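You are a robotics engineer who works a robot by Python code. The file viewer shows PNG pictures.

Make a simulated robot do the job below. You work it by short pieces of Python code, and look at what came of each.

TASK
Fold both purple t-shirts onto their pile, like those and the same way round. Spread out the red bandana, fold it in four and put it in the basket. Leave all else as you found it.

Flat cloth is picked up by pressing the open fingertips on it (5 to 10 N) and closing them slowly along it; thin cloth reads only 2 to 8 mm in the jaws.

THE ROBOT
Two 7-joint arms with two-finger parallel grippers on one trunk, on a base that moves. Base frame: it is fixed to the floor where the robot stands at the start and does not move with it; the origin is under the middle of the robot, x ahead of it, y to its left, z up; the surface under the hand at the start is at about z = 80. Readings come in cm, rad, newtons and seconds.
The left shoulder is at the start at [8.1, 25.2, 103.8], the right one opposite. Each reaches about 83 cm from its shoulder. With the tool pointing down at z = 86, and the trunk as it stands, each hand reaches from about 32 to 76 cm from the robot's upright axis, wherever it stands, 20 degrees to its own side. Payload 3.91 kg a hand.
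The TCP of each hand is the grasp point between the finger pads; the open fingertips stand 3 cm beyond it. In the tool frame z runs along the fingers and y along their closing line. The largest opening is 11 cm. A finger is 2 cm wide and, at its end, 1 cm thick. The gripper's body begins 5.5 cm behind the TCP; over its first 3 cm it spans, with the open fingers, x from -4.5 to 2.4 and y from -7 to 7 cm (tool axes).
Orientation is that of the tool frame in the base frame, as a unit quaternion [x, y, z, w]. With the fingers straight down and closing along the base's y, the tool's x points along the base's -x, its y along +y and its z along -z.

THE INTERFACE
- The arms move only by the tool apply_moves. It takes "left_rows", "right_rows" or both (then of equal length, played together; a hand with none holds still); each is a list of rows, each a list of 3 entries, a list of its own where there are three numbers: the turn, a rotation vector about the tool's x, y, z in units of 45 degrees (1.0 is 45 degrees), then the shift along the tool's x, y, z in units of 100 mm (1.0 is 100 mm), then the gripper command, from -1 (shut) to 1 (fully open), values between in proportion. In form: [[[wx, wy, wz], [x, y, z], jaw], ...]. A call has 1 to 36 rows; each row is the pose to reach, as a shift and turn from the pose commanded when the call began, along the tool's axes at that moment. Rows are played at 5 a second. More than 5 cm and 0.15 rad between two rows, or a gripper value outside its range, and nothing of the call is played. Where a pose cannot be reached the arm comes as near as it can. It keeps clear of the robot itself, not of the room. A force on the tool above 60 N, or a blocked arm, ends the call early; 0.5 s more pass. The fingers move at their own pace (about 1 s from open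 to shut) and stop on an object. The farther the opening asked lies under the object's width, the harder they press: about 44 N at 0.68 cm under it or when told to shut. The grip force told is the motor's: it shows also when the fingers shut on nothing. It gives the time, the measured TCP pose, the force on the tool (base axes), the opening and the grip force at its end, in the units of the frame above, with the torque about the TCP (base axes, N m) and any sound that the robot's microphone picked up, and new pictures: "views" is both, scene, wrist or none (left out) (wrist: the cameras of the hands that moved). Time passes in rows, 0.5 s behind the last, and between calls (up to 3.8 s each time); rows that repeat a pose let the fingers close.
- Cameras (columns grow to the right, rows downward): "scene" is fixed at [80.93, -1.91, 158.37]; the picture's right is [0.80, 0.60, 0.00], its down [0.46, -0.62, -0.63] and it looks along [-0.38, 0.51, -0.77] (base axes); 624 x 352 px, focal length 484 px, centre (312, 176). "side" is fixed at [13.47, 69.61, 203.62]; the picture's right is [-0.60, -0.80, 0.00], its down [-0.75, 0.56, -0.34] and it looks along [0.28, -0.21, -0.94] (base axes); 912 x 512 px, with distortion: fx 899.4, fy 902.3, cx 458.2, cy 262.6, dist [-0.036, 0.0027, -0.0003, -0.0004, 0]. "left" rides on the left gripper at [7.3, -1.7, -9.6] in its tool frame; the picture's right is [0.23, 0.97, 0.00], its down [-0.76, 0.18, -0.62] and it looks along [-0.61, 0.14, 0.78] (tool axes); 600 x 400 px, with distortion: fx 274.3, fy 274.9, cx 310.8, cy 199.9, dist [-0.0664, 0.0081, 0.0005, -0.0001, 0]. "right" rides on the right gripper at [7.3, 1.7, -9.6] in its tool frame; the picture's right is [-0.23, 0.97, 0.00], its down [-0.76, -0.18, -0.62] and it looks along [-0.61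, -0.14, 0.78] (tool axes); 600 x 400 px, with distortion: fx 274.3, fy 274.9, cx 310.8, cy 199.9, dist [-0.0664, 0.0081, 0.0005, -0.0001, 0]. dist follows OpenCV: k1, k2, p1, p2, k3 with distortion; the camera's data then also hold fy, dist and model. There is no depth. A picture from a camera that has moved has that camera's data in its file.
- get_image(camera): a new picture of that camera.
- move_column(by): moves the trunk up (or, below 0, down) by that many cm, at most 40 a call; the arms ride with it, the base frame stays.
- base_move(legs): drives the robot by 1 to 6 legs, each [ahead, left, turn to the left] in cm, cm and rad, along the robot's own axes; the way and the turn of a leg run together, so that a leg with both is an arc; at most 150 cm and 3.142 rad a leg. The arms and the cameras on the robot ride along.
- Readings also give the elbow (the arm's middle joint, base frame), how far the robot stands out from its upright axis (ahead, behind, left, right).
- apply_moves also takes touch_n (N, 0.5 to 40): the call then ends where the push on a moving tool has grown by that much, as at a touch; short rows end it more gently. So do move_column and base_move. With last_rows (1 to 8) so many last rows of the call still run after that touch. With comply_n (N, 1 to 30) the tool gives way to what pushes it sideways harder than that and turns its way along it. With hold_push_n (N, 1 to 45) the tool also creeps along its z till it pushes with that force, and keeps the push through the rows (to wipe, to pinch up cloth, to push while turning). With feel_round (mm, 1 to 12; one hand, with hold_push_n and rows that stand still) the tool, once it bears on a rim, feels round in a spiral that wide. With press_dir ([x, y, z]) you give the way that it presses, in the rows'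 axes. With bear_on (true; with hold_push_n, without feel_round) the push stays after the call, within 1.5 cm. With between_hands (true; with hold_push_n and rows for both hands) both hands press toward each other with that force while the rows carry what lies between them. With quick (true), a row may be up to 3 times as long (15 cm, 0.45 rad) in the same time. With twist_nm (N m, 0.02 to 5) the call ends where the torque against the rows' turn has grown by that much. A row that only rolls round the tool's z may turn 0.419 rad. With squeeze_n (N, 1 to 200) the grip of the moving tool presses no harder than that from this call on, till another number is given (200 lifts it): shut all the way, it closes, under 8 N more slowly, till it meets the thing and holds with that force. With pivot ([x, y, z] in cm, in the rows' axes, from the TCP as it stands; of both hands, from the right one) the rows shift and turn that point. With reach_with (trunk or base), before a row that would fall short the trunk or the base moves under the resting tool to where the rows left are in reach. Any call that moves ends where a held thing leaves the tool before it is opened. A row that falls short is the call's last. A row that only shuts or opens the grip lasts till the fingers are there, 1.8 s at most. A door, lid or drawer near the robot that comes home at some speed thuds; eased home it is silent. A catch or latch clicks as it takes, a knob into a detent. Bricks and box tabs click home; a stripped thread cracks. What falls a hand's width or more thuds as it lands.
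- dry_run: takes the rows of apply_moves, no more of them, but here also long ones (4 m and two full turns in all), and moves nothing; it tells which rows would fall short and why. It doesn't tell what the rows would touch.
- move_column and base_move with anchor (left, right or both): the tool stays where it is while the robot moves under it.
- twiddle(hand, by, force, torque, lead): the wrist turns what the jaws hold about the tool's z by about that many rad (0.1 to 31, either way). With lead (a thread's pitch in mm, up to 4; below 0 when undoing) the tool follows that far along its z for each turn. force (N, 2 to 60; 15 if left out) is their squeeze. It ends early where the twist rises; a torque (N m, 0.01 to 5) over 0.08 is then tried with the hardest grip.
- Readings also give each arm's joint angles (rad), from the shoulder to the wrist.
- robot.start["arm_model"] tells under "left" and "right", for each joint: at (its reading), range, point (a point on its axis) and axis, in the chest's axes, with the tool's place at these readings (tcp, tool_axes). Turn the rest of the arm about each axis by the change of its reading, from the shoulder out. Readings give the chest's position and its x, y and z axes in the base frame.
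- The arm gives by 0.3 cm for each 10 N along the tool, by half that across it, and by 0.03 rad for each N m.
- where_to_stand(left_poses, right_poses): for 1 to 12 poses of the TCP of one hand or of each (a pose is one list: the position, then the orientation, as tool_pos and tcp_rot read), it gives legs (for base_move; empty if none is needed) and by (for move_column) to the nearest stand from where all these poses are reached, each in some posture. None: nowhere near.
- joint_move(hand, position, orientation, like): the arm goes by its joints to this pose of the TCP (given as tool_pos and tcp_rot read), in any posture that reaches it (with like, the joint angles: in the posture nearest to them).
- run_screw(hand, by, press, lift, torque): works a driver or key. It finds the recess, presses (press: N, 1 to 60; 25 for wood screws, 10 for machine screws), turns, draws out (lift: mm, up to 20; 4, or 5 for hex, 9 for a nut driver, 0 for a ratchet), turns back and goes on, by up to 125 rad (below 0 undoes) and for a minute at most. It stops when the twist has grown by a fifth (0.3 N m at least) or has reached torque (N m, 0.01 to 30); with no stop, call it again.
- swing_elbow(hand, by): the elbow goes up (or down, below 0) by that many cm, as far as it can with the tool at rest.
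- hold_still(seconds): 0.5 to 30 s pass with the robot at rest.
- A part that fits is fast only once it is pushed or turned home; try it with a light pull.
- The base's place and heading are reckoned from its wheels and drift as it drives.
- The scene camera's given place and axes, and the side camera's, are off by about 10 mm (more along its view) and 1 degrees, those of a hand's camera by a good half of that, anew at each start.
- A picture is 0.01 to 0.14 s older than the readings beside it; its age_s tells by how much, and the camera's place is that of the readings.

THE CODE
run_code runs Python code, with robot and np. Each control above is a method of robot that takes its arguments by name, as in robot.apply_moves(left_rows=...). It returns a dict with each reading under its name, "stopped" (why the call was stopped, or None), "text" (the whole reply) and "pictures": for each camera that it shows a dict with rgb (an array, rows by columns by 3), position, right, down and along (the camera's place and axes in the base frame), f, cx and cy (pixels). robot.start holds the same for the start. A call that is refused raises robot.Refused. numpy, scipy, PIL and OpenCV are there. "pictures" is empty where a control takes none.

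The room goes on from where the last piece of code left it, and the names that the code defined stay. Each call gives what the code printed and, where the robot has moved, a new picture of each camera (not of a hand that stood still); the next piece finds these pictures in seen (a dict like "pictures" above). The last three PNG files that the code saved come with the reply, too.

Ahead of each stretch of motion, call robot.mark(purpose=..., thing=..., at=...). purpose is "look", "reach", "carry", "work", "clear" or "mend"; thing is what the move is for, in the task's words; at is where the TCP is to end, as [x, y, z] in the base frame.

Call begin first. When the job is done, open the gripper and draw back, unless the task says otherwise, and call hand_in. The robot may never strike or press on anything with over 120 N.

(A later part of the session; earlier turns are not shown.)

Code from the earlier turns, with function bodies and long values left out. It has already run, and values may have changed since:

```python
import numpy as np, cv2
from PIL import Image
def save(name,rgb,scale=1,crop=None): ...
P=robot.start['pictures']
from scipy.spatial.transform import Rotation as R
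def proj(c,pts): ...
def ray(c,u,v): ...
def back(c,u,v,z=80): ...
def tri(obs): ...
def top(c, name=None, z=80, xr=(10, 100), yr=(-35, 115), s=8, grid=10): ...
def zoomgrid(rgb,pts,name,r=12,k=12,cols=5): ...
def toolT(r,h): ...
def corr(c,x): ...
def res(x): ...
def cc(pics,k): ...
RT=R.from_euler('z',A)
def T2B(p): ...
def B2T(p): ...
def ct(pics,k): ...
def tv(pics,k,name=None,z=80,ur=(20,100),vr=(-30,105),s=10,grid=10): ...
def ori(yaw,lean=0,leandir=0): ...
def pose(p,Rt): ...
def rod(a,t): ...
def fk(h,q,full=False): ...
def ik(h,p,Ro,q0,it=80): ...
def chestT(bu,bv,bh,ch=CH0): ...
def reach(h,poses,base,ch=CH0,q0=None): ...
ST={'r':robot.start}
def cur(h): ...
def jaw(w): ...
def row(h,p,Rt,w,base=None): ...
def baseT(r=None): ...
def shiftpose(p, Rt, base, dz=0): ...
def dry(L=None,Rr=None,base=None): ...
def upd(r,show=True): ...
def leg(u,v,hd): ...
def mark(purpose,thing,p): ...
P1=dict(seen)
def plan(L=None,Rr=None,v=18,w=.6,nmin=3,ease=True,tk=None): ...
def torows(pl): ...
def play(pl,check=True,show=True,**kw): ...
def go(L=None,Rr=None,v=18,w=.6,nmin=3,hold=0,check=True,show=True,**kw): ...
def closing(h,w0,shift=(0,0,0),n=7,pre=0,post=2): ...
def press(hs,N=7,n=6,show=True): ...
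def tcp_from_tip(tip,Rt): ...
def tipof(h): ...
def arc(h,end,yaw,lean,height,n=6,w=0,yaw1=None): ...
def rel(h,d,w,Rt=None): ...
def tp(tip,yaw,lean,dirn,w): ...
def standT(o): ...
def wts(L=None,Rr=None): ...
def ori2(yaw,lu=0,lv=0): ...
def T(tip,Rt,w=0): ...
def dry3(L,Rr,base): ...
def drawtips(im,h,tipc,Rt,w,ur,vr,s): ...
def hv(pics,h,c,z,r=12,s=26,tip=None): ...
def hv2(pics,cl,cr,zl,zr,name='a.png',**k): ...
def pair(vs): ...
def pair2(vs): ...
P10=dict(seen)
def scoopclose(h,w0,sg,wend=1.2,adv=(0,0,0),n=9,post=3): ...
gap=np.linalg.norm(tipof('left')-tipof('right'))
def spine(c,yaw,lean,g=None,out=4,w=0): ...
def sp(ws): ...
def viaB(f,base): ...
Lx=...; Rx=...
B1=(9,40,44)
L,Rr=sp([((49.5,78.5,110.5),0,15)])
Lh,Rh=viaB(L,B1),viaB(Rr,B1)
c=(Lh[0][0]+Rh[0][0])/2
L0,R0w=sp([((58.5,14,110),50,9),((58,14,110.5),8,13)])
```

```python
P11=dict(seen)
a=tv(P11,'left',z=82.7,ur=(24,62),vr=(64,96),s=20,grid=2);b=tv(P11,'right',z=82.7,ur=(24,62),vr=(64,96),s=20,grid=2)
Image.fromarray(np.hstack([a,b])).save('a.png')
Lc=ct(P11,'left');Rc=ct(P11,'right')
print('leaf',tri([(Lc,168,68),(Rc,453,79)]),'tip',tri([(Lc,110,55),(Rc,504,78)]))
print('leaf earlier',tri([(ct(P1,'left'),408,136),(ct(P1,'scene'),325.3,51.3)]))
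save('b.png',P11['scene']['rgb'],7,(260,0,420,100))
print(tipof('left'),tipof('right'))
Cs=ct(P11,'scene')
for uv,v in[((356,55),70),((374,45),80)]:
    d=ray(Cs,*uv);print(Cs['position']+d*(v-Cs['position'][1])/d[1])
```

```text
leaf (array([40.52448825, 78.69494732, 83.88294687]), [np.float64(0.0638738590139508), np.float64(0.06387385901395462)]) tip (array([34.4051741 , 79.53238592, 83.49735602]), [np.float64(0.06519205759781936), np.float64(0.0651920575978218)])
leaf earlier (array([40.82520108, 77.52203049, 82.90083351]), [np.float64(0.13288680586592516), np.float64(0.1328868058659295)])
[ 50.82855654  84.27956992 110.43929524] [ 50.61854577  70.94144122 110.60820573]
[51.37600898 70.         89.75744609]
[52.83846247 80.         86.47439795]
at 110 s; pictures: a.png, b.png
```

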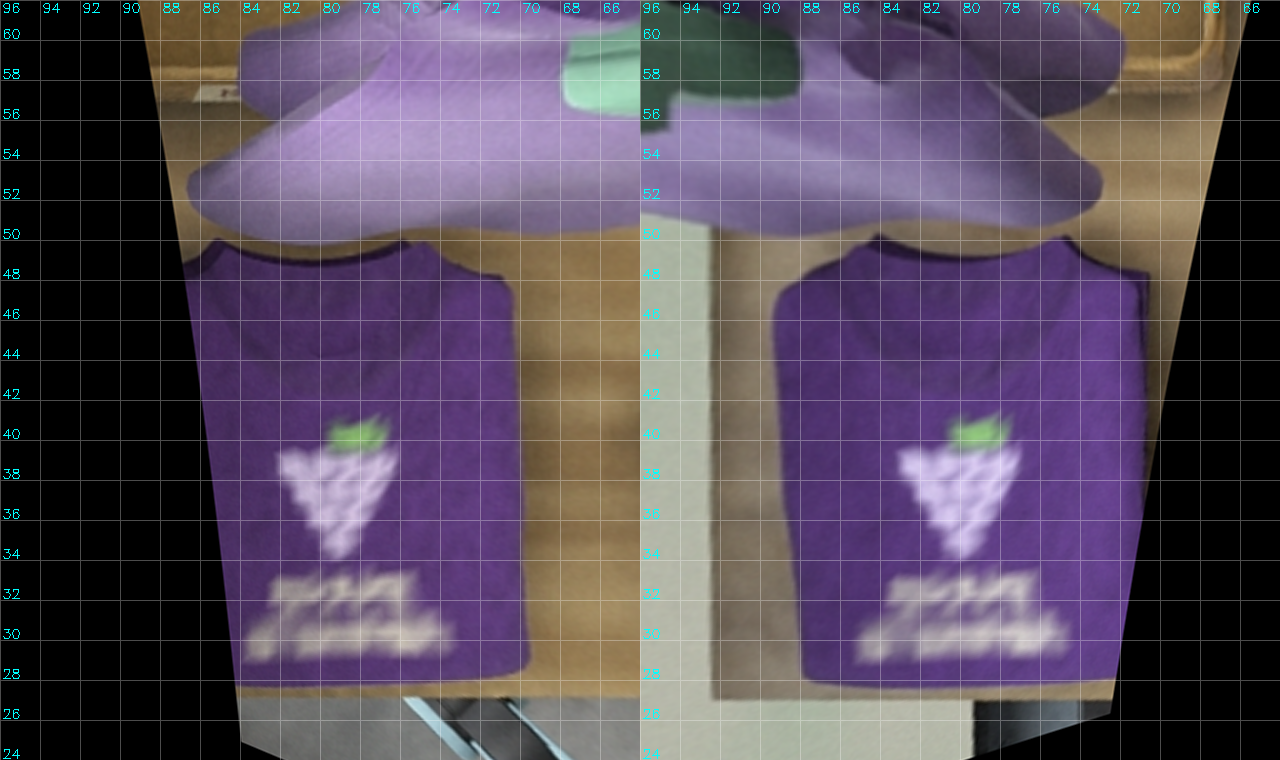

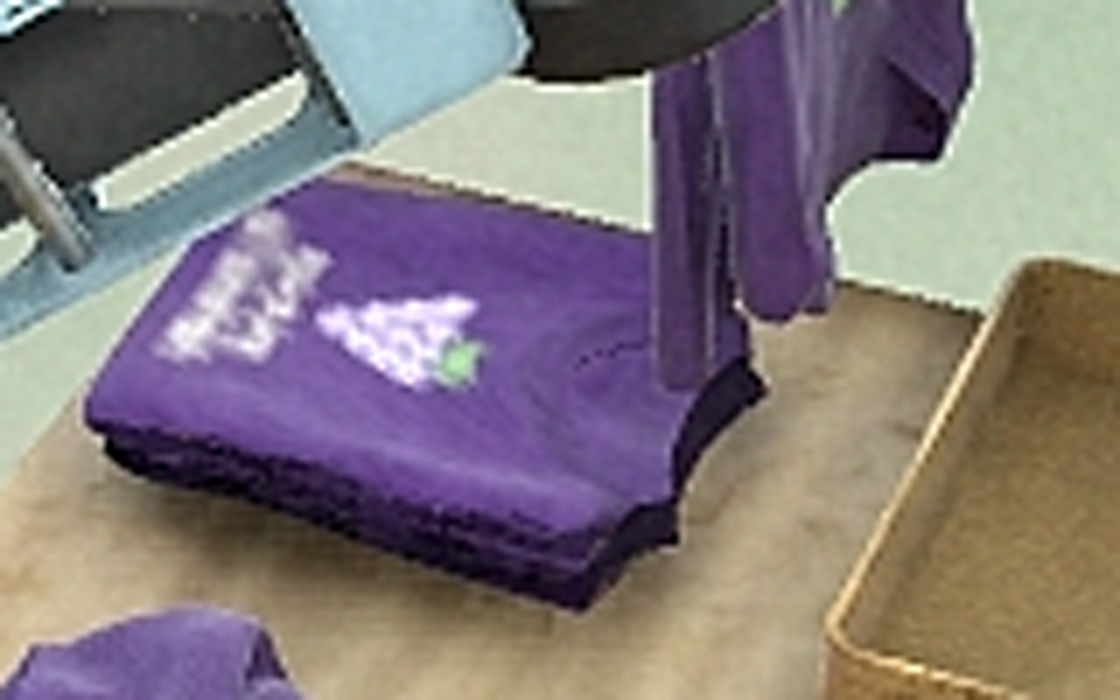

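```python
mark('carry','folded purple t-shirt',(28,79.3,87.7))
L,Rr=sp([((51.2,79.5,107),0,16),((49.3,79.8,104.3),0,18),((45.5,79.7,101.3),0,21),((40,79.6,96),0,24),((34,79.4,90),0,26),((30.8,79.3,86.6),0,27)])
r=go(L,Rr,v=9)
```

```text
t=115.2 stopped=stopped in row 18 (left hand): the arm was blocked (forearm on something outside); the commanded pose is now the measured one base=[9.2, 39.8, 42.9]
 left: [34.63, 84.79, 93.58] w=0.73 gf=11.4 F=[0.1, -0.4, 0.2] q=[1.83, 0.91, -1.38, 2.07, 1.35, -1.19, -1.2]
 right: [33.62, 72.19, 93.52] w=0.59 gf=44.1 F=[0.1, 0.7, -1.1] q=[2.22, -0.15, -1.78, 1.73, 1.42, -1.68, 1.04]
  > left joints allow a turn about the tool's z of: [1.745, -4.189]
  > right joints allow a turn about the tool's z of: [1.92, -4.014]
  > the left forearm leant on something, up to 55 N
  > hardest press of base, trunk or arm so far: 54 N
  > stops so far: 1
  > stopped in row 18 (left hand): the arm was blocked (forearm on something outside); the commanded pose is now the measured one
at 115 s; hardest press of base, trunk or arm so far: 54 N; pictures: scene, right, left, side
```

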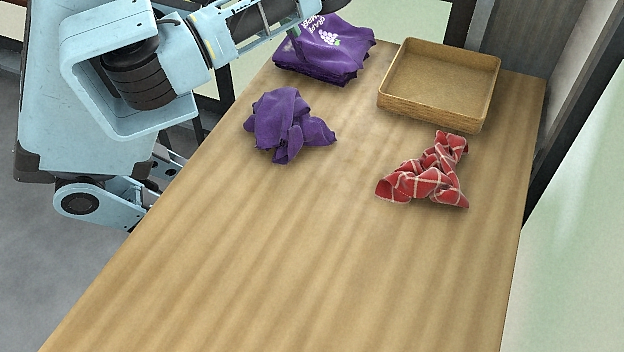

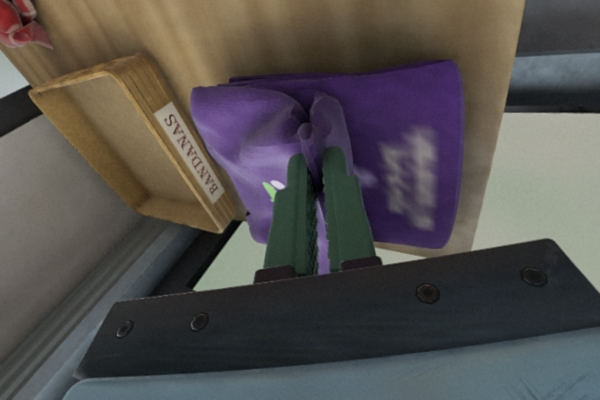

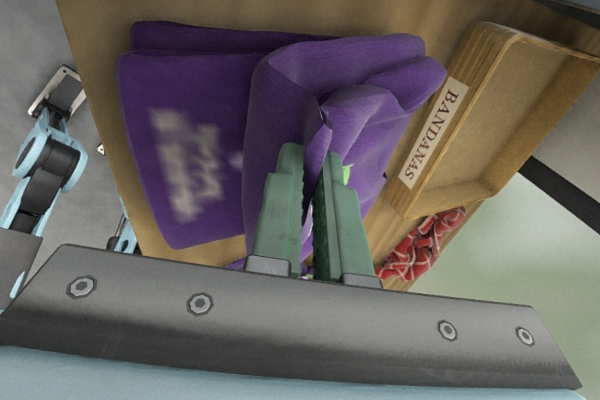

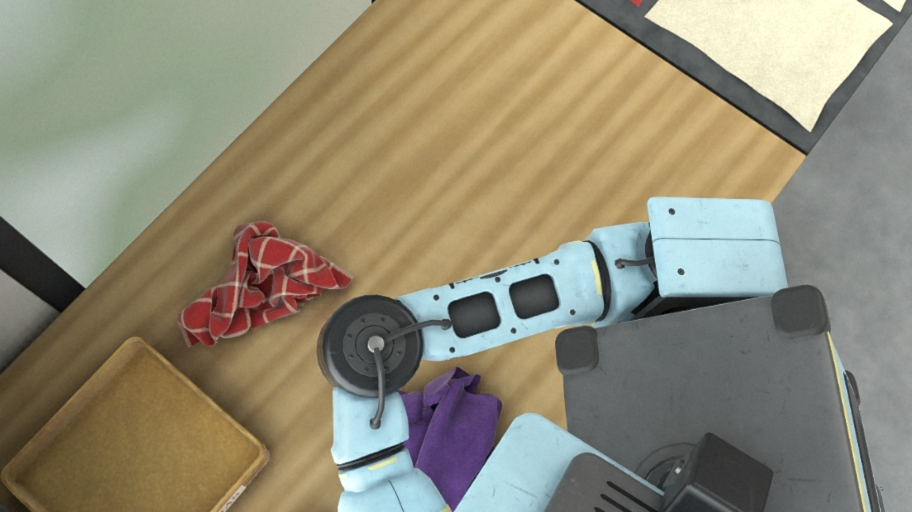

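```python
def chest_now():
    r=ST['r'];return B2T(r['chest position']),RT.inv().as_matrix()@np.array(r['chest axes']).T
def armpts(h,q=None):
    c,Rc_=chest_now();p,Ro,pts,_=fk(h,np.array(ST['r'][h+'_joint angles']) if q is None else q,True);return c+pts@Rc_.T
r=ST['r'];print('elbows',B2T(r['left_elbow']).round(1),B2T(r['right_elbow']).round(1),r['stands out'])
print(armpts('left').round(1))
P12=dict(seen)
save('a.png',P12['scene']['rgb'],7,(260,0,420,100))
# wall sill in the first scene picture
Cs=ct(P,'scene')
for v in(95,100,105,110):
    o=[]
    for uv in[(115,70),(217,98),(222,110),(205,0),(450,2),(445,44),(467,0)]:
        d=ray(Cs,*uv);o.append((Cs['position']+d*(v-Cs['position'][1])/d[1])[[0,2]].round(0).tolist())
    print(v,o)
save('b.png',P11['right']['rgb'],2.3)
save('c.png',P12['right']['rgb'],2.3)
```

```text
elbows [ -3.3  95.7 108.5] [ 49.2  53.4 117.7] [53.0, 30.0, 56.0, 32.0]
[[  1.8  57.  113. ]
 [ -3.   62.1 113.1]
 [ -3.9  72.  111.7]
 [ -3.2  95.2 108.7]
 [  7.   94.2 109.1]
 [ 26.3  86.2 110.6]
 [ 28.7  85.8 105.7]]
95 [[-58.0, 34.0], [-10.0, 35.0], [-9.0, 30.0], [-7.0, 77.0], [67.0, 94.0], [69.0, 81.0], [71.0, 95.0]]
100 [[-64.0, 28.0], [-14.0, 30.0], [-13.0, 24.0], [-11.0, 73.0], [67.0, 91.0], [68.0, 78.0], [71.0, 92.0]]
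105 [[-70.0, 23.0], [-18.0, 25.0], [-16.0, 18.0], [-15.0, 70.0], [66.0, 88.0], [68.0, 75.0], [70.0, 89.0]]
110 [[-76.0, 18.0], [-21.0, 19.0], [-20.0, 13.0], [-18.0, 66.0], [66.0, 85.0], [67.0, 71.0], [70.0, 87.0]]
at 115 s; hardest press of base, trunk or arm so far: 54 N; pictures: a.png, b.png, c.png
```

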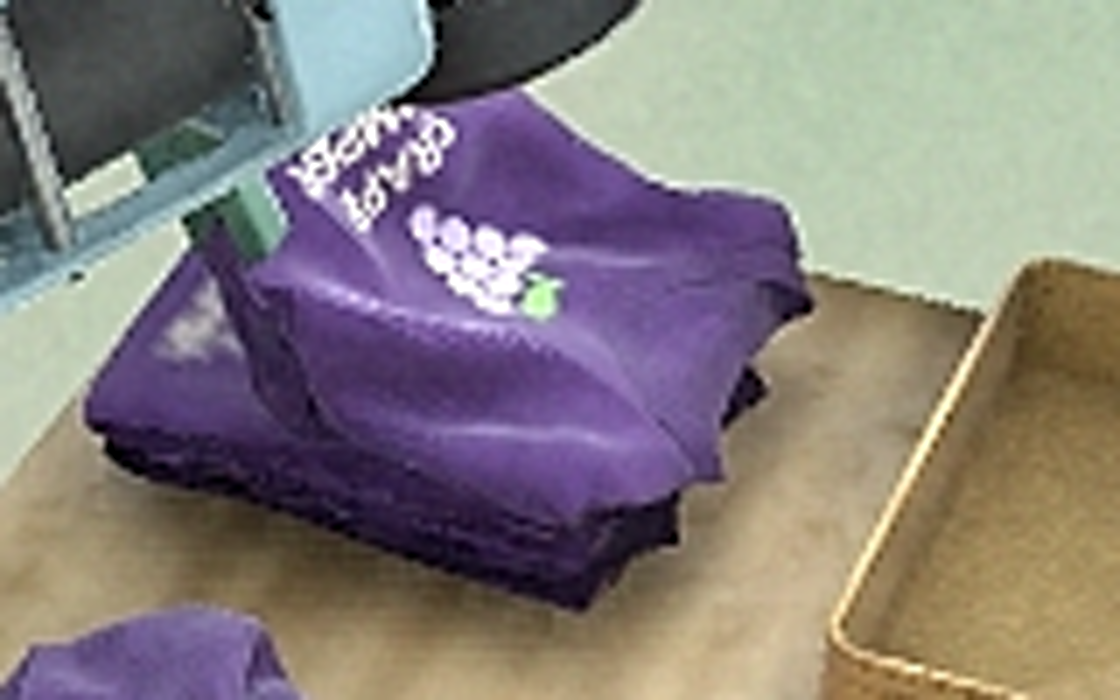

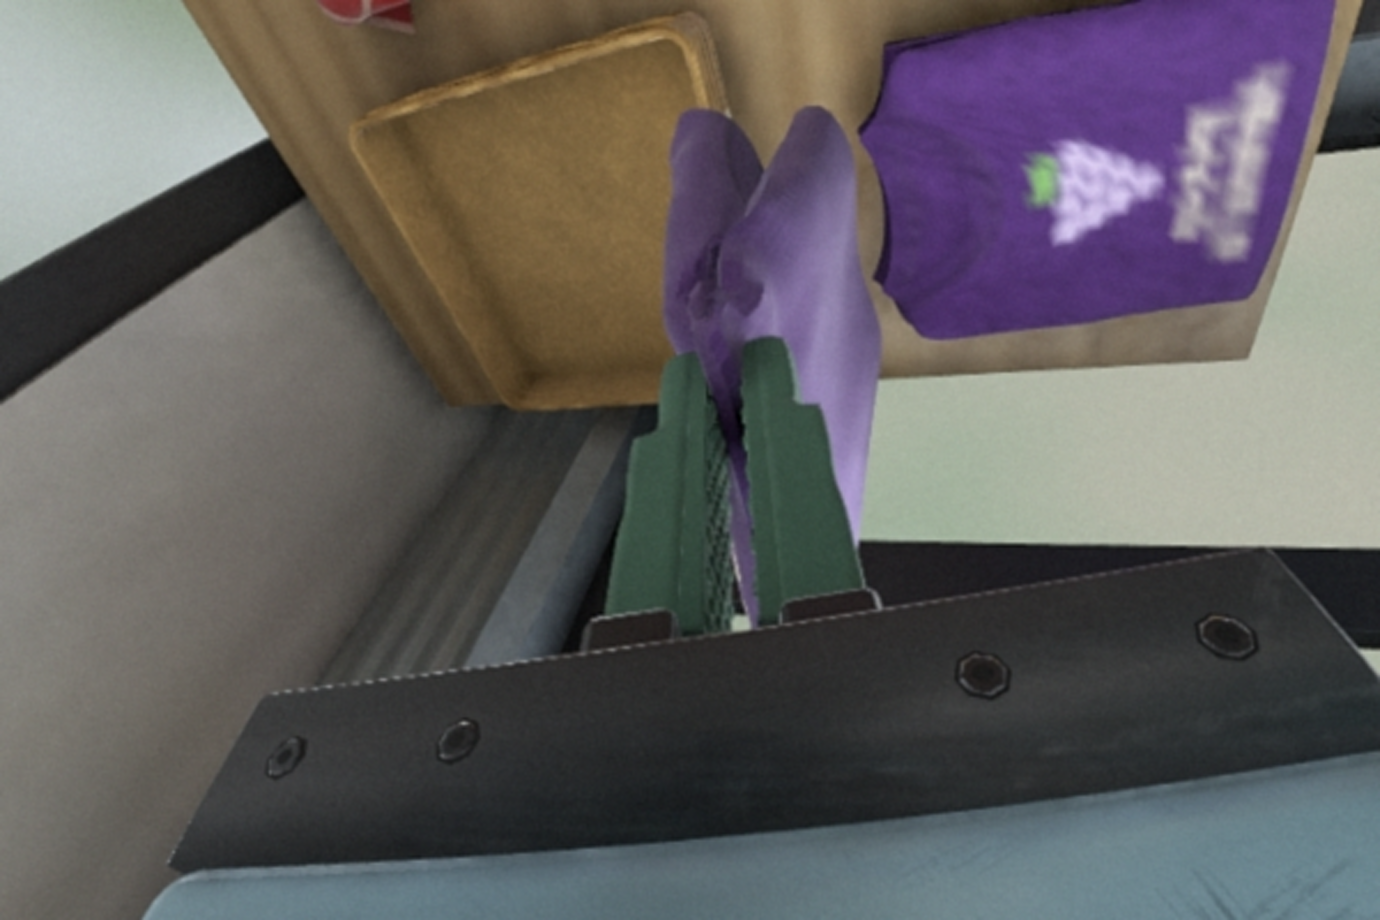

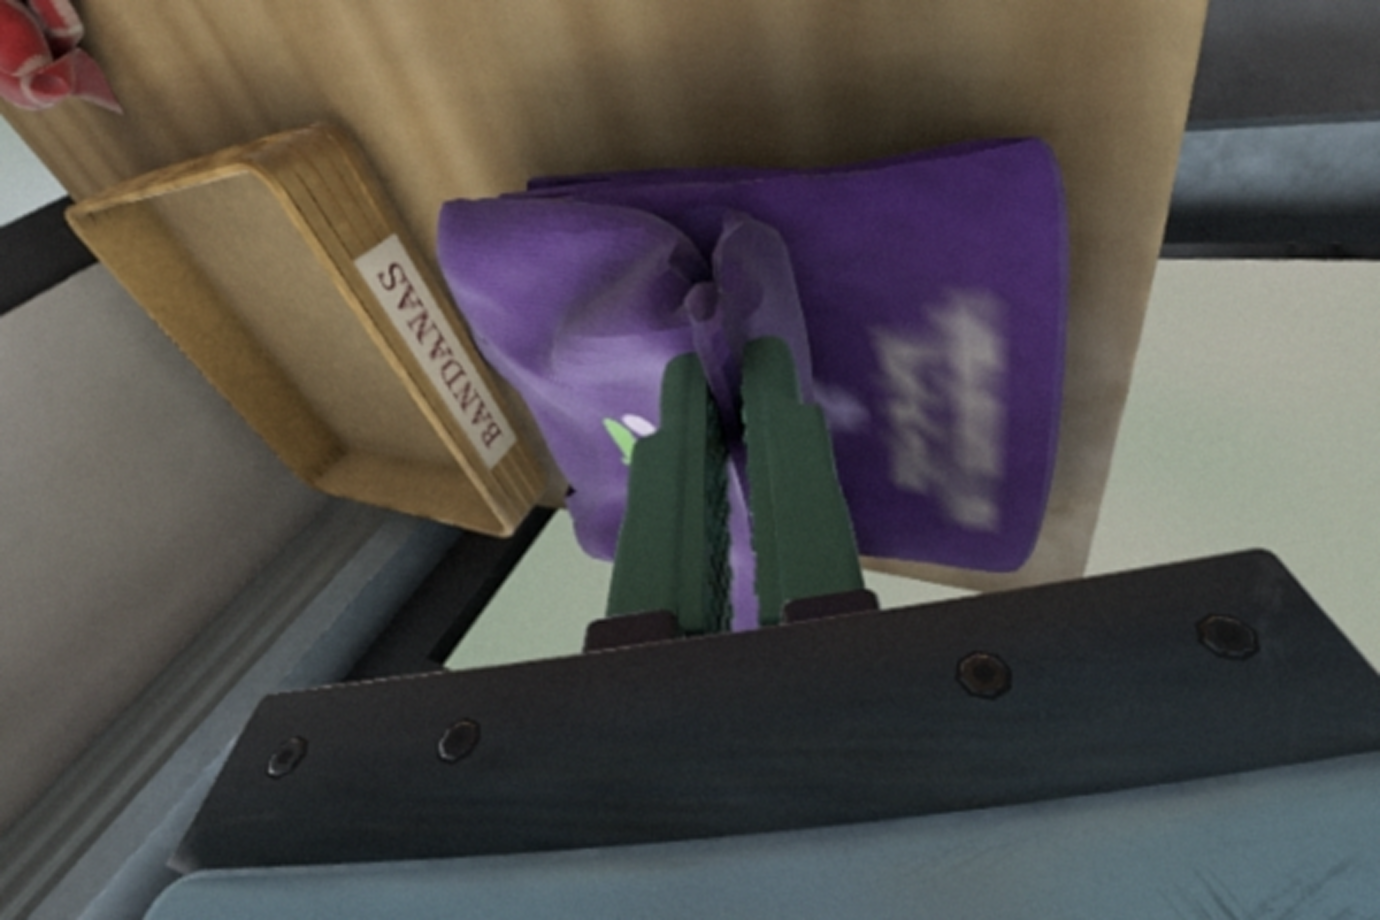

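```python
B2=(9.2,32.8,43)
L,Rr=sp([((34,79.0,90),0,22),((30.8,79.3,86.6),0,22),((29.4,79.3,85),0,22),((26,79.3,92),0,15)])
print(dry3(L,Rr,B2))
mark('mend','folded purple t-shirt',cur('left')[0])
r=upd(robot.base_move(legs=[leg(*B2)],anchor='both'))
print('elbows',B2T(r['left_elbow']).round(1),B2T(r['right_elbow']).round(1),tipof('left'),tipof('right'))
```

```text
right hand would fall short: row 2, 3, 4 (row 2: the arm would meet the robot's body; short by 3.5 cm and 0.0 rad; no clear posture reaches the last pose from here; it does with the base 7.1 cm ahead and 7.1 to the left; it does with the tool turned by [0.122, 0.227, 0.052] rad about the base axes; with reach_with the robot looks for a place from which the rows are in reach)
t=117.6 stopped=None base=[9.2, 36.3, 43.1]
 left: [34.49, 85.33, 93.42] w=0.73 gf=11.1 F=[0.4, -0.8, 0.1] q=[1.82, 0.93, -1.36, 1.96, 1.41, -1.18, -1.33]
 right: [33.45, 72.66, 93.46] w=0.59 gf=44.5 F=[0.0, -0.3, -0.2] q=[2.2, -0.22, -1.77, 1.55, 1.41, -1.66, 0.94]
  > the left forearm leant on something, up to 43 N
  > hardest press of base, trunk or arm so far: 54 N
  > stops so far: 1
  > cut short: leg 1
elbows [ -4.2  92.  108.5] [ 47.3  51.  117.1] [35.80953367 85.09784994 90.73549219] [34.75054041 72.85114244 90.76225862]
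at 118 s; hardest press of base, trunk or arm so far: 54 N; pictures: scene, right, left, side
```

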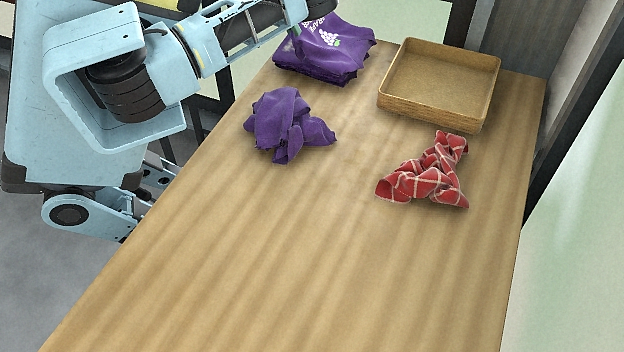

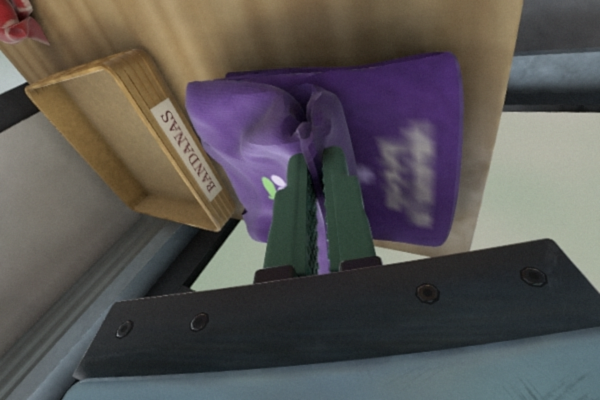

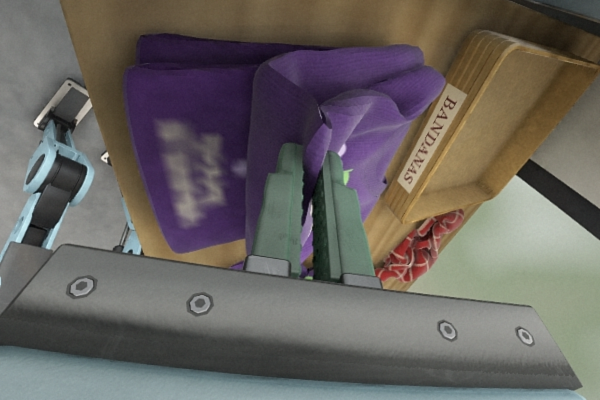

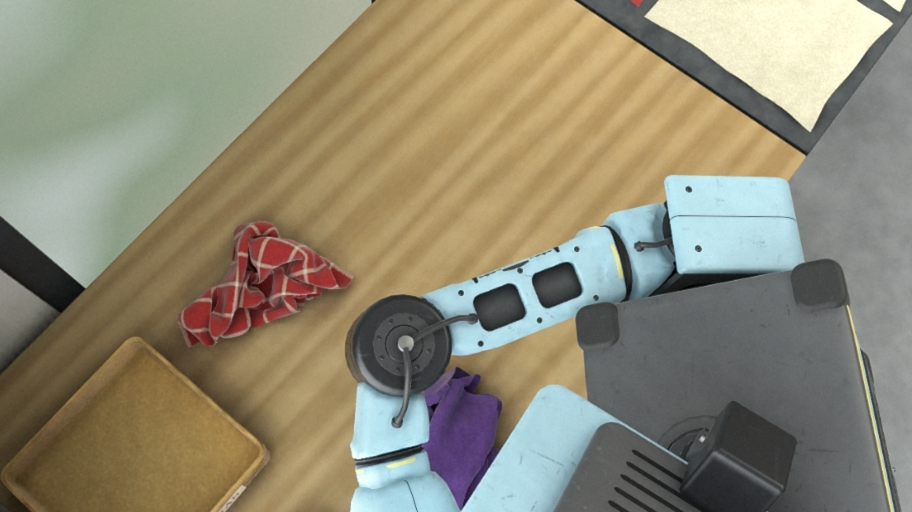

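```python
r=upd(robot.hold_still(seconds=.5))
def elbowpath(h,f,base=None):
    c,Rc_=chest_now();q=np.array(ST['r'][h+'_joint angles']);o=[]
    for a in f:
        p,Rt=a[:2]
        q,e=ik(h,Rc_.T@(np.array(p)-c),Rc_.T@Rt.as_matrix(),q);o.append((armpts(h,q)[3].round(0).tolist(),round(float(e),1)))
    return o
for lean in(8,15,22):
    L,Rr=sp([((33.5,79.1,89.3),0,22),((30.8,79.3,86.6),0,(22+lean)/2),((29.2,79.3,85),0,lean),((27,79.3,91),0,lean)])
    print(lean,dry3(L,Rr,None));print(elbowpath('left',L))
```

```text
t=118.3 stopped=None base=[9.2, 36.3, 43.1]
 left: [34.5, 85.34, 93.4] w=0.73 gf=11.5 F=[0.3, -0.7, 0.4] q=[1.82, 0.93, -1.36, 1.96, 1.41, -1.18, -1.33]
 right: [33.47, 72.69, 93.45] w=0.59 gf=44.2 F=[0.2, -0.0, -0.1] q=[2.2, -0.22, -1.77, 1.55, 1.41, -1.66, 0.94]
  > hardest press of base, trunk or arm so far: 54 N
  > stops so far: 1
8 every row is in reach
[([-5.0, 92.0, 109.0], 0.0), ([-5.0, 92.0, 108.0], 0.0), ([-4.0, 92.0, 108.0], 0.0), ([-7.0, 92.0, 111.0], 0.0)]
15 every row is in reach
[([-5.0, 92.0, 109.0], 0.0), ([-7.0, 92.0, 108.0], 0.0), ([-7.0, 92.0, 108.0], 0.0), ([-9.0, 92.0, 110.0], 0.0)]
22 right hand would fall short: row 4 (row 4: the arm would meet the robot's body; short by 5.3 cm and 0.0 rad; no clear posture reaches the last pose from here; it does with the base 7.1 cm ahead and 7.1 to the left; it does with the tool turned by [-0.07, 0.244, 0.017] rad about the base axes; with reach_with the robot looks for a place from which the rows are in reach)
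[([-5.0, 92.0, 109.0], 0.0), ([-8.0, 92.0, 108.0], 0.0), ([-10.0, 91.0, 108.0], 0.0), ([-12.0, 91.0, 110.0], 0.0)]
at 118 s; hardest press of base, trunk or arm so far: 54 N; pictures: scene, side
```

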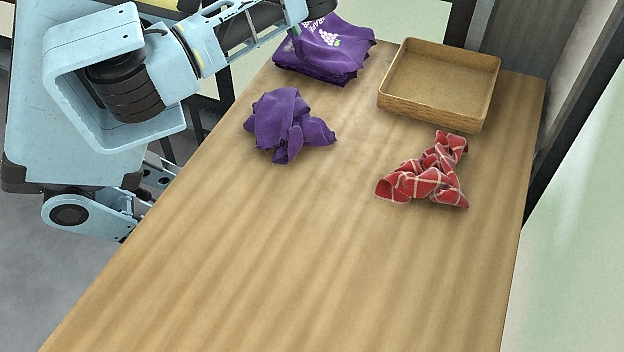

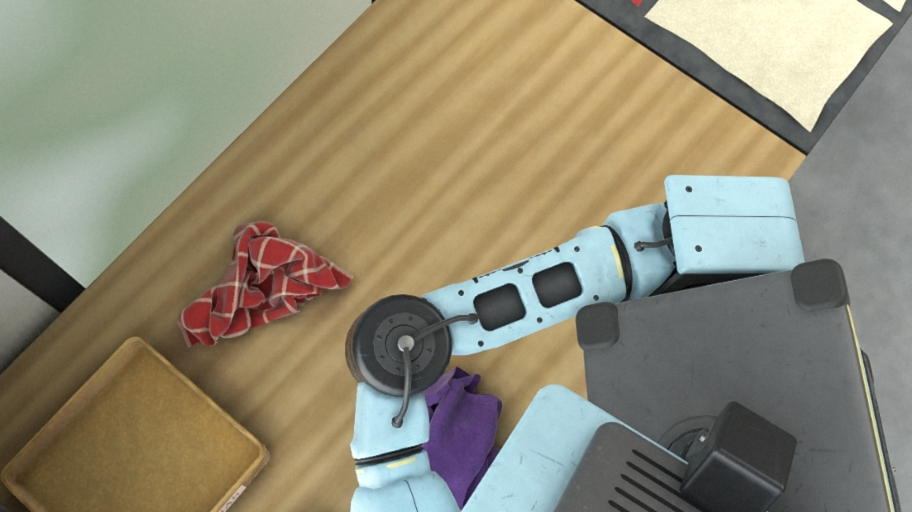

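```python
mark('carry','folded purple t-shirt',(28.7,79.3,88))
L,Rr=sp([((33,79.1,89.0),0,19),((30.4,79.3,86.8),0,12),((29.0,79.3,85.2),0,9)])
r=go(L,Rr,v=5,w=.3,hold=1);print('elbow',B2T(r['left_elbow']).round(1))
```

```text
t=120.6 stopped=None base=[9.2, 36.3, 43.1]
 left: [28.58, 86.2, 88.17] w=0.76 gf=11.7 F=[1.2, -2.7, 2.2] q=[1.8, 0.95, -1.44, 1.95, 1.44, -1.38, -1.35]
 right: [28.64, 72.47, 88.61] w=0.63 gf=44.0 F=[4.0, 2.5, 7.6] q=[2.04, -0.2, -1.73, 1.56, 1.4, -1.51, 0.95]
  > left joints allow a turn about the tool's z of: [1.571, -4.363]
  > right joints allow a turn about the tool's z of: [2.094, -3.84]
  > hardest press of base, trunk or arm so far: 54 N
  > stops so far: 1
elbow [ -5.   91.9 107.9]
at 121 s; hardest press of base, trunk or arm so far: 54 N; pictures: scene, right, left, side
```

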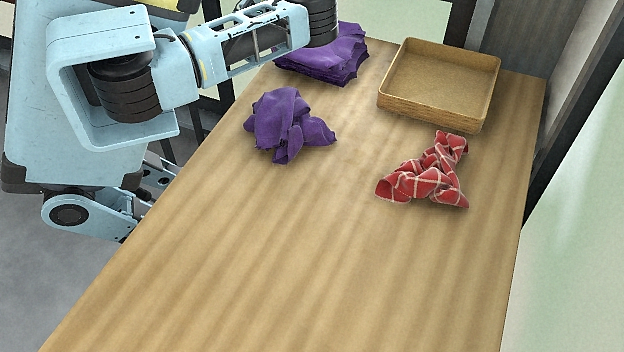

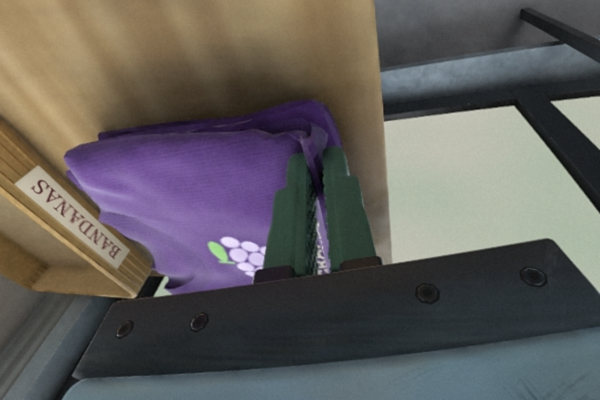

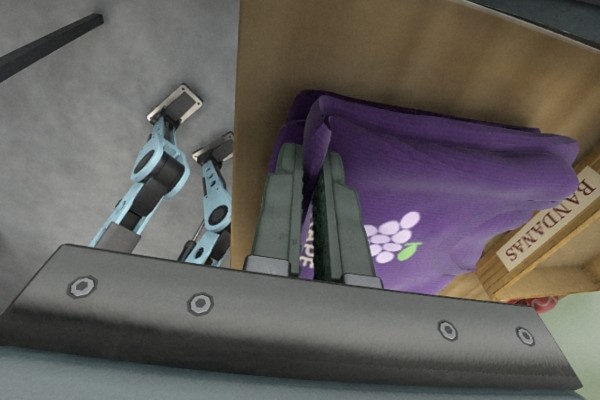

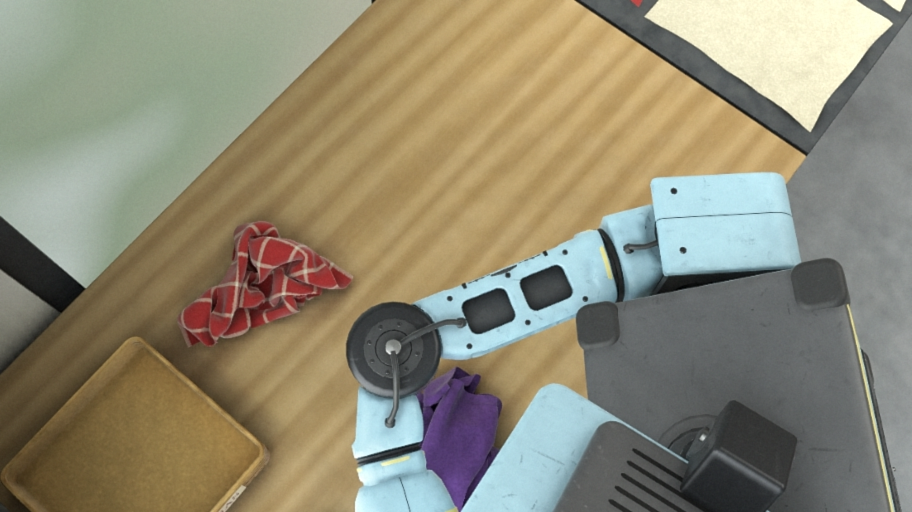

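```python
mark('clear','folded purple t-shirt',(30,79,97))
ws=[dict(c=(28.9,79.3,85.8),yaw=0,lean=9,w=1.0),dict(c=(28.3,79.3,86.1),yaw=0,lean=7,w=2.6),dict(c=(28.0,79.3,89),yaw=0,lean=5,w=3),dict(c=(33,78.5,97),yaw=0,lean=5,w=3.4,g=14.5)]
L,Rr=sp(ws);print(elbowpath('left',L))
r=go(L,Rr,v=7,w=.3);print('elbow',B2T(r['left_elbow']).round(1))
```

```text
[([-5.0, 92.0, 108.0], 0.0), ([-5.0, 92.0, 108.0], 0.0), ([-4.0, 92.0, 110.0], 0.0), ([1.0, 92.0, 113.0], 0.0)]
t=123.1 stopped=None base=[9.2, 36.3, 43.1]
 left: [32.7, 86.03, 99.73] w=3.37 gf=0.0 F=[0.4, -0.3, 0.0] q=[2.03, 0.78, -1.37, 1.78, 1.64, -1.66, -1.31]
 right: [32.82, 71.03, 99.69] w=3.33 gf=0.0 F=[0.1, -0.0, -0.1] q=[2.18, -0.03, -1.53, 1.64, 1.6, -1.61, 0.85]
  > left joints allow a turn about the tool's z of: [1.571, -4.363]
  > right joints allow a turn about the tool's z of: [2.094, -3.84]
  > hardest press of base, trunk or arm so far: 54 N
  > stops so far: 1
elbow [  1.2  92.  112.9]
at 123 s; hardest press of base, trunk or arm so far: 54 N; pictures: scene, right, left, side
```

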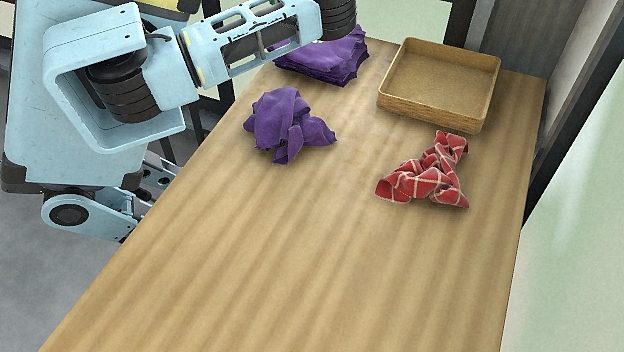

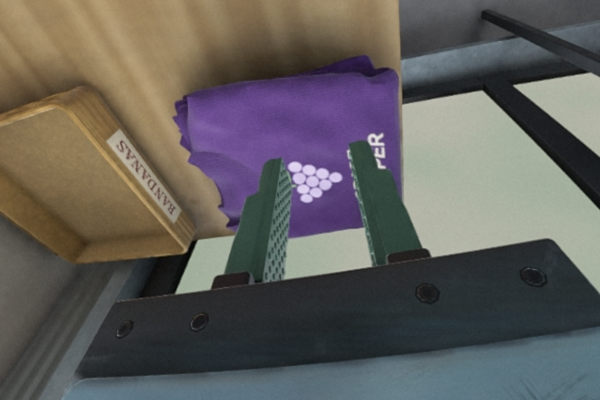

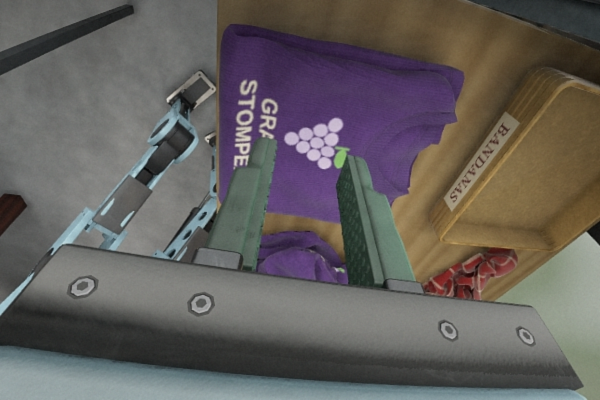

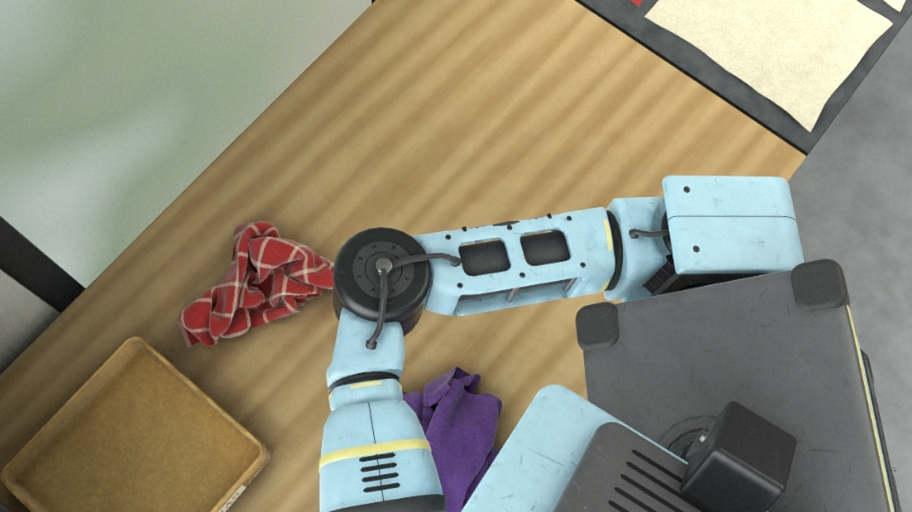

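```python
P13=dict(seen)
a=tv(P13,'left',z=85.5,ur=(22,56),vr=(64,94),s=20,grid=2);b=tv(P13,'right',z=85.5,ur=(22,56),vr=(64,94),s=20,grid=2)
Image.fromarray(np.hstack([a,b])).save('a.png')
Lc=ct(P13,'left');Rc=ct(P13,'right');print(tri([(Lc,291,138),(Rc,336,177)]))
def enh(rgb,crop,k,g=1.0):
    x0,y0,x1,y1=crop;im=cv2.resize(rgb[y0:y1,x0:x1],None,fx=k,fy=k,interpolation=cv2.INTER_CUBIC)
    lab=cv2.cvtColor(im,cv2.COLOR_RGB2LAB);lab[...,0]=cv2.createCLAHE(2.5,(3,3)).apply(lab[...,0]);return cv2.cvtColor(lab,cv2.COLOR_LAB2RGB)
def side_by(ims,name):
    H=max(i.shape[0] for i in ims);Image.fromarray(np.hstack([cv2.copyMakeBorder(i,0,H-i.shape[0],0,4,cv2.BORDER_CONSTANT) for i in ims])).save(name)
side_by([enh(P10['side']['rgb'],(355,355,520,512),5),enh(P['scene']['rgb'],(235,78,345,172),7)],'b.png')
side_by([enh(P['left']['rgb'],(290,0,510,150),4),enh(P1['left']['rgb'],(100,0,290,180),4)],'c.png')
```

```text
(array([33.39209353, 80.73064678, 85.91625736]), [np.float64(0.1072359764794718), np.float64(0.10723597647948793)])
at 123 s; hardest press of base, trunk or arm so far: 54 N; pictures: a.png, b.png, c.png
```

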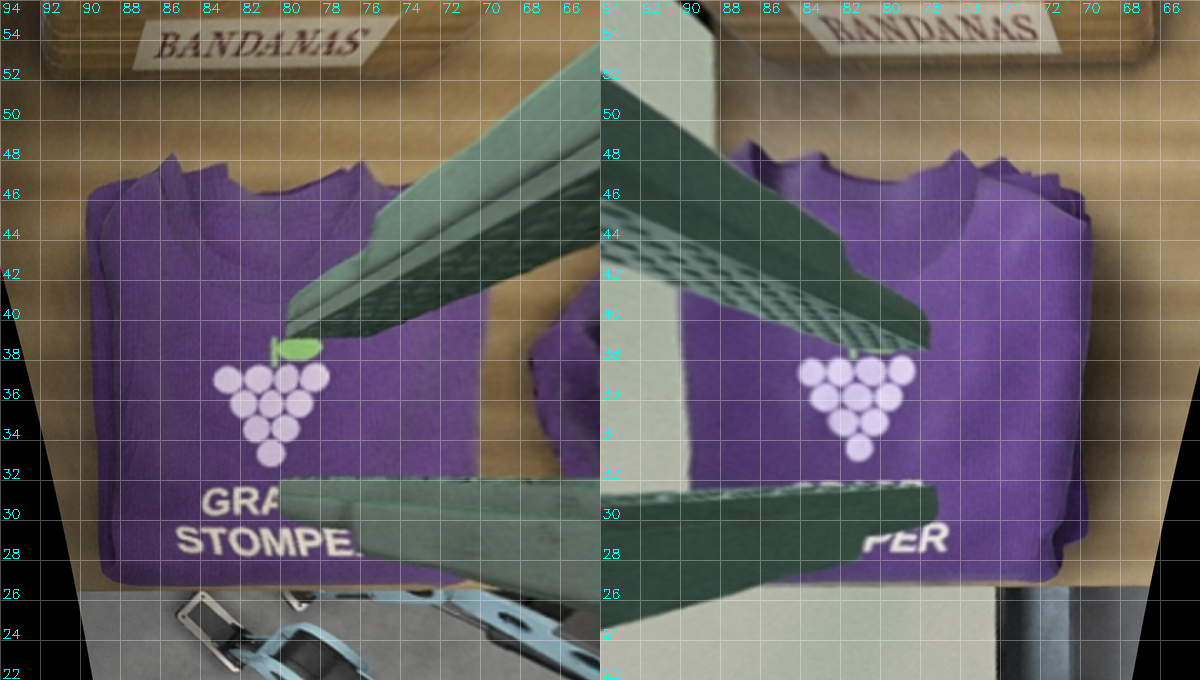

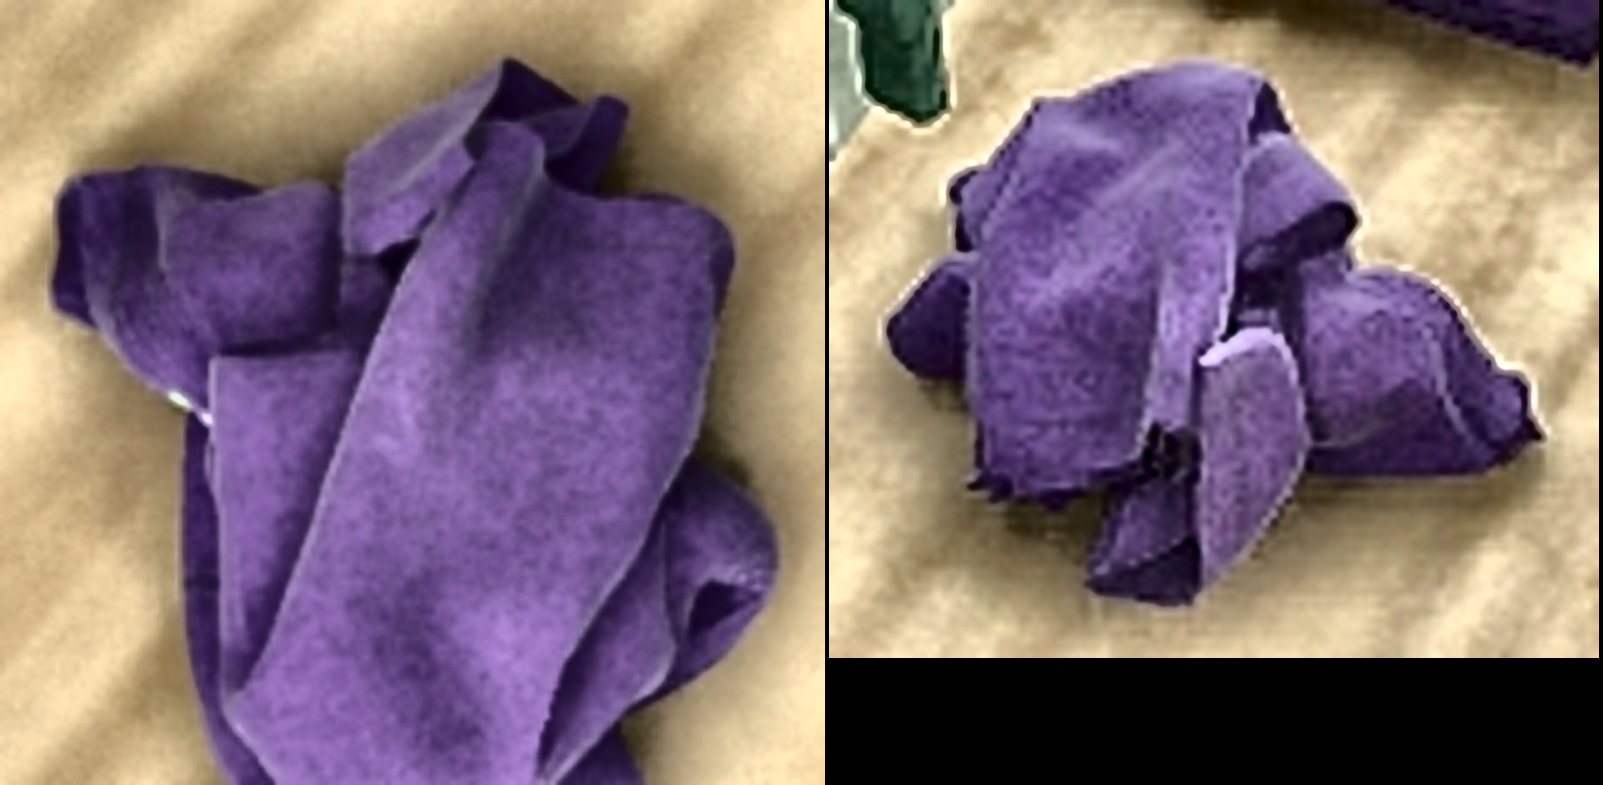

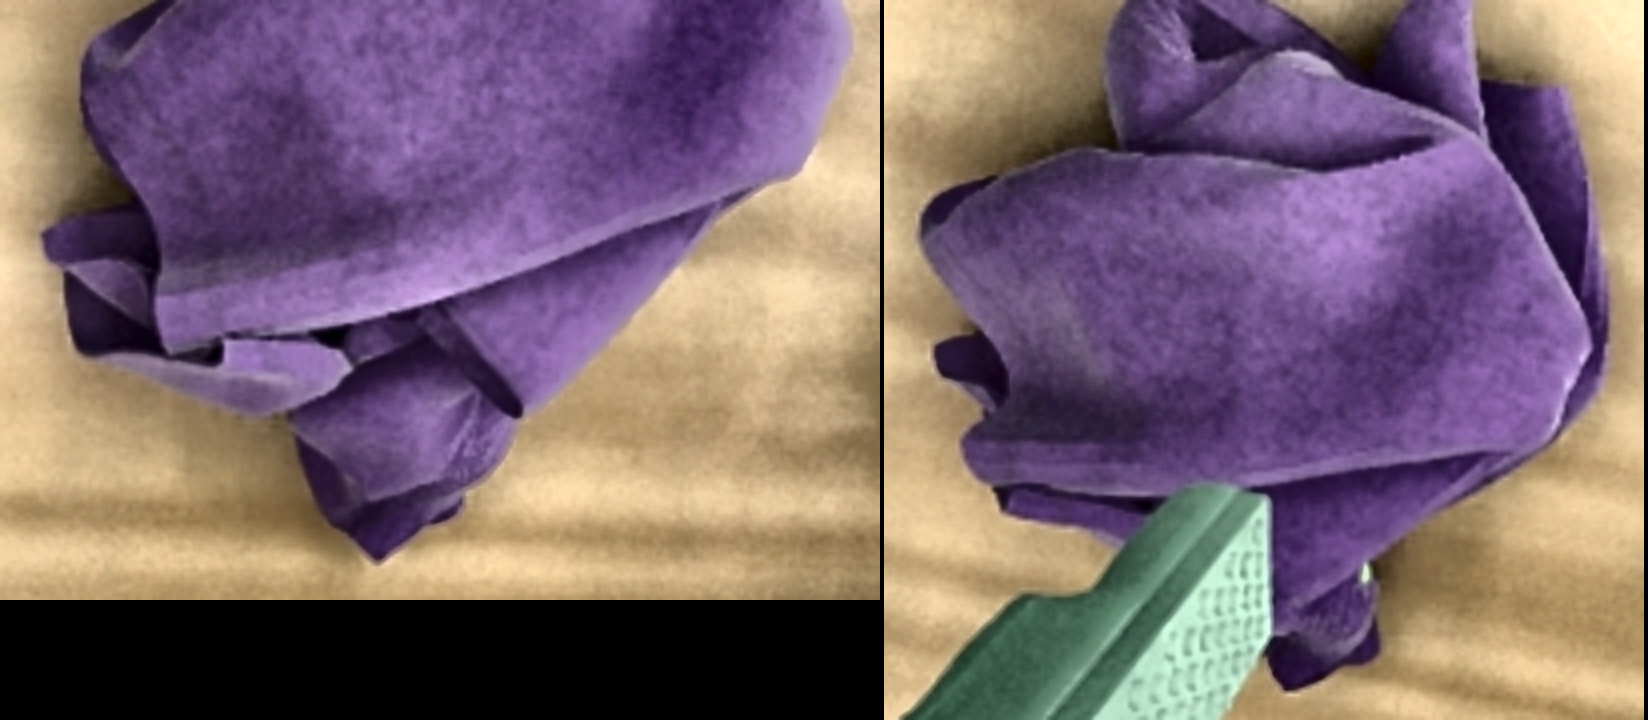

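```python
mark('reach','hem of the crumpled purple t-shirt',(43,43,97))
r=upd(robot.base_move(legs=[leg(4,26,9)]))
```

```text
t=125.3 stopped=None base=[3.8, 25.5, 9.4]
 left: [51.26, 54.46, 99.67] w=3.37 gf=0.0 F=[0.0, -0.2, 0.0] q=[2.03, 0.78, -1.37, 1.78, 1.64, -1.66, -1.31]
 right: [43.01, 41.96, 99.64] w=3.33 gf=0.1 F=[0.0, 0.0, -0.3] q=[2.18, -0.03, -1.53, 1.64, 1.6, -1.61, 0.85]
  > hardest press of base, trunk or arm so far: 54 N
  > stops so far: 1
at 125 s; hardest press of base, trunk or arm so far: 54 N; pictures: scene, right, left, side
```

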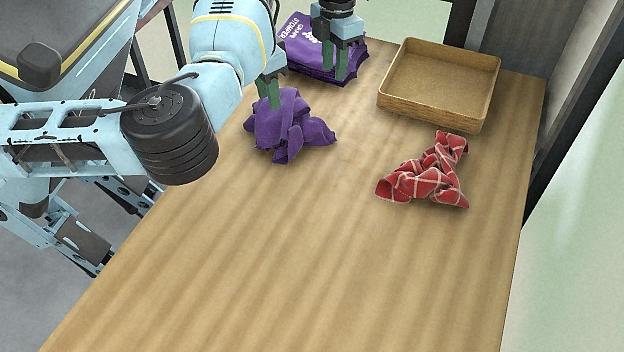

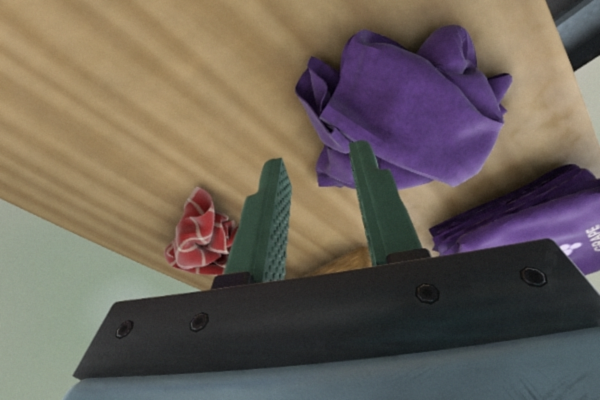

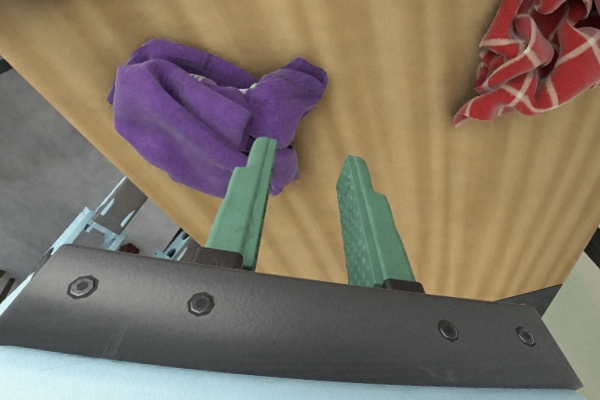

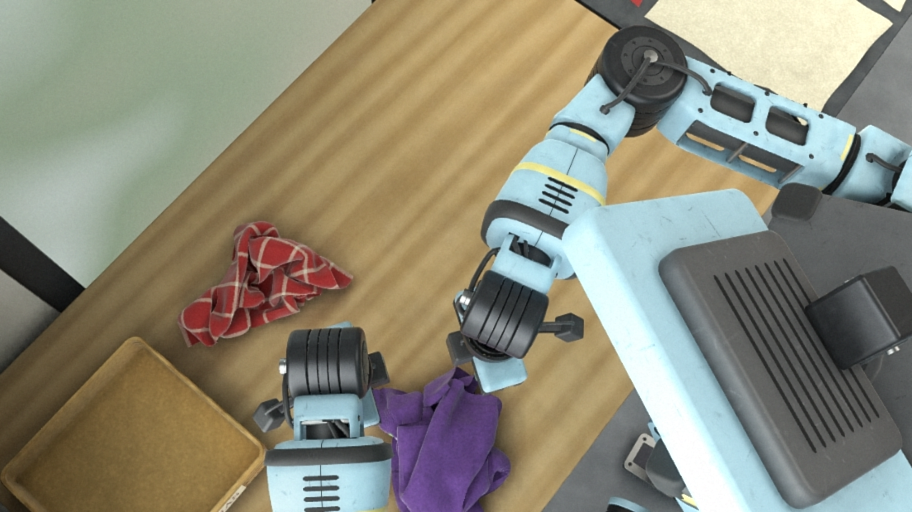

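```python
P14=dict(seen)
def avg(cam,n=5):
    ims=[robot.get_image(camera=cam)['pictures'][cam] for _ in range(n)];c=dict(ims[0])
    c['rgb']=np.mean([i['rgb'].astype(float) for i in ims],0).round().astype(np.uint8);return c
a=avg('right');print(np.abs(a['rgb'].astype(int)-P14['right']['rgb']).mean())
P14['right']=a;P14['left']=avg('left');P14['side']=avg('side')
side_by([enh(P14['right']['rgb'],(285,15,525,200),6)],'a.png')
side_by([enh(P14['left']['rgb'],(100,30,340,205),6)],'b.png')
side_by([enh(P14['side']['rgb'],(355,355,520,512),6)],'c.png')
```

```text
1.5350902777777777
at 125 s; hardest press of base, trunk or arm so far: 54 N; pictures: a.png, b.png, c.png
```

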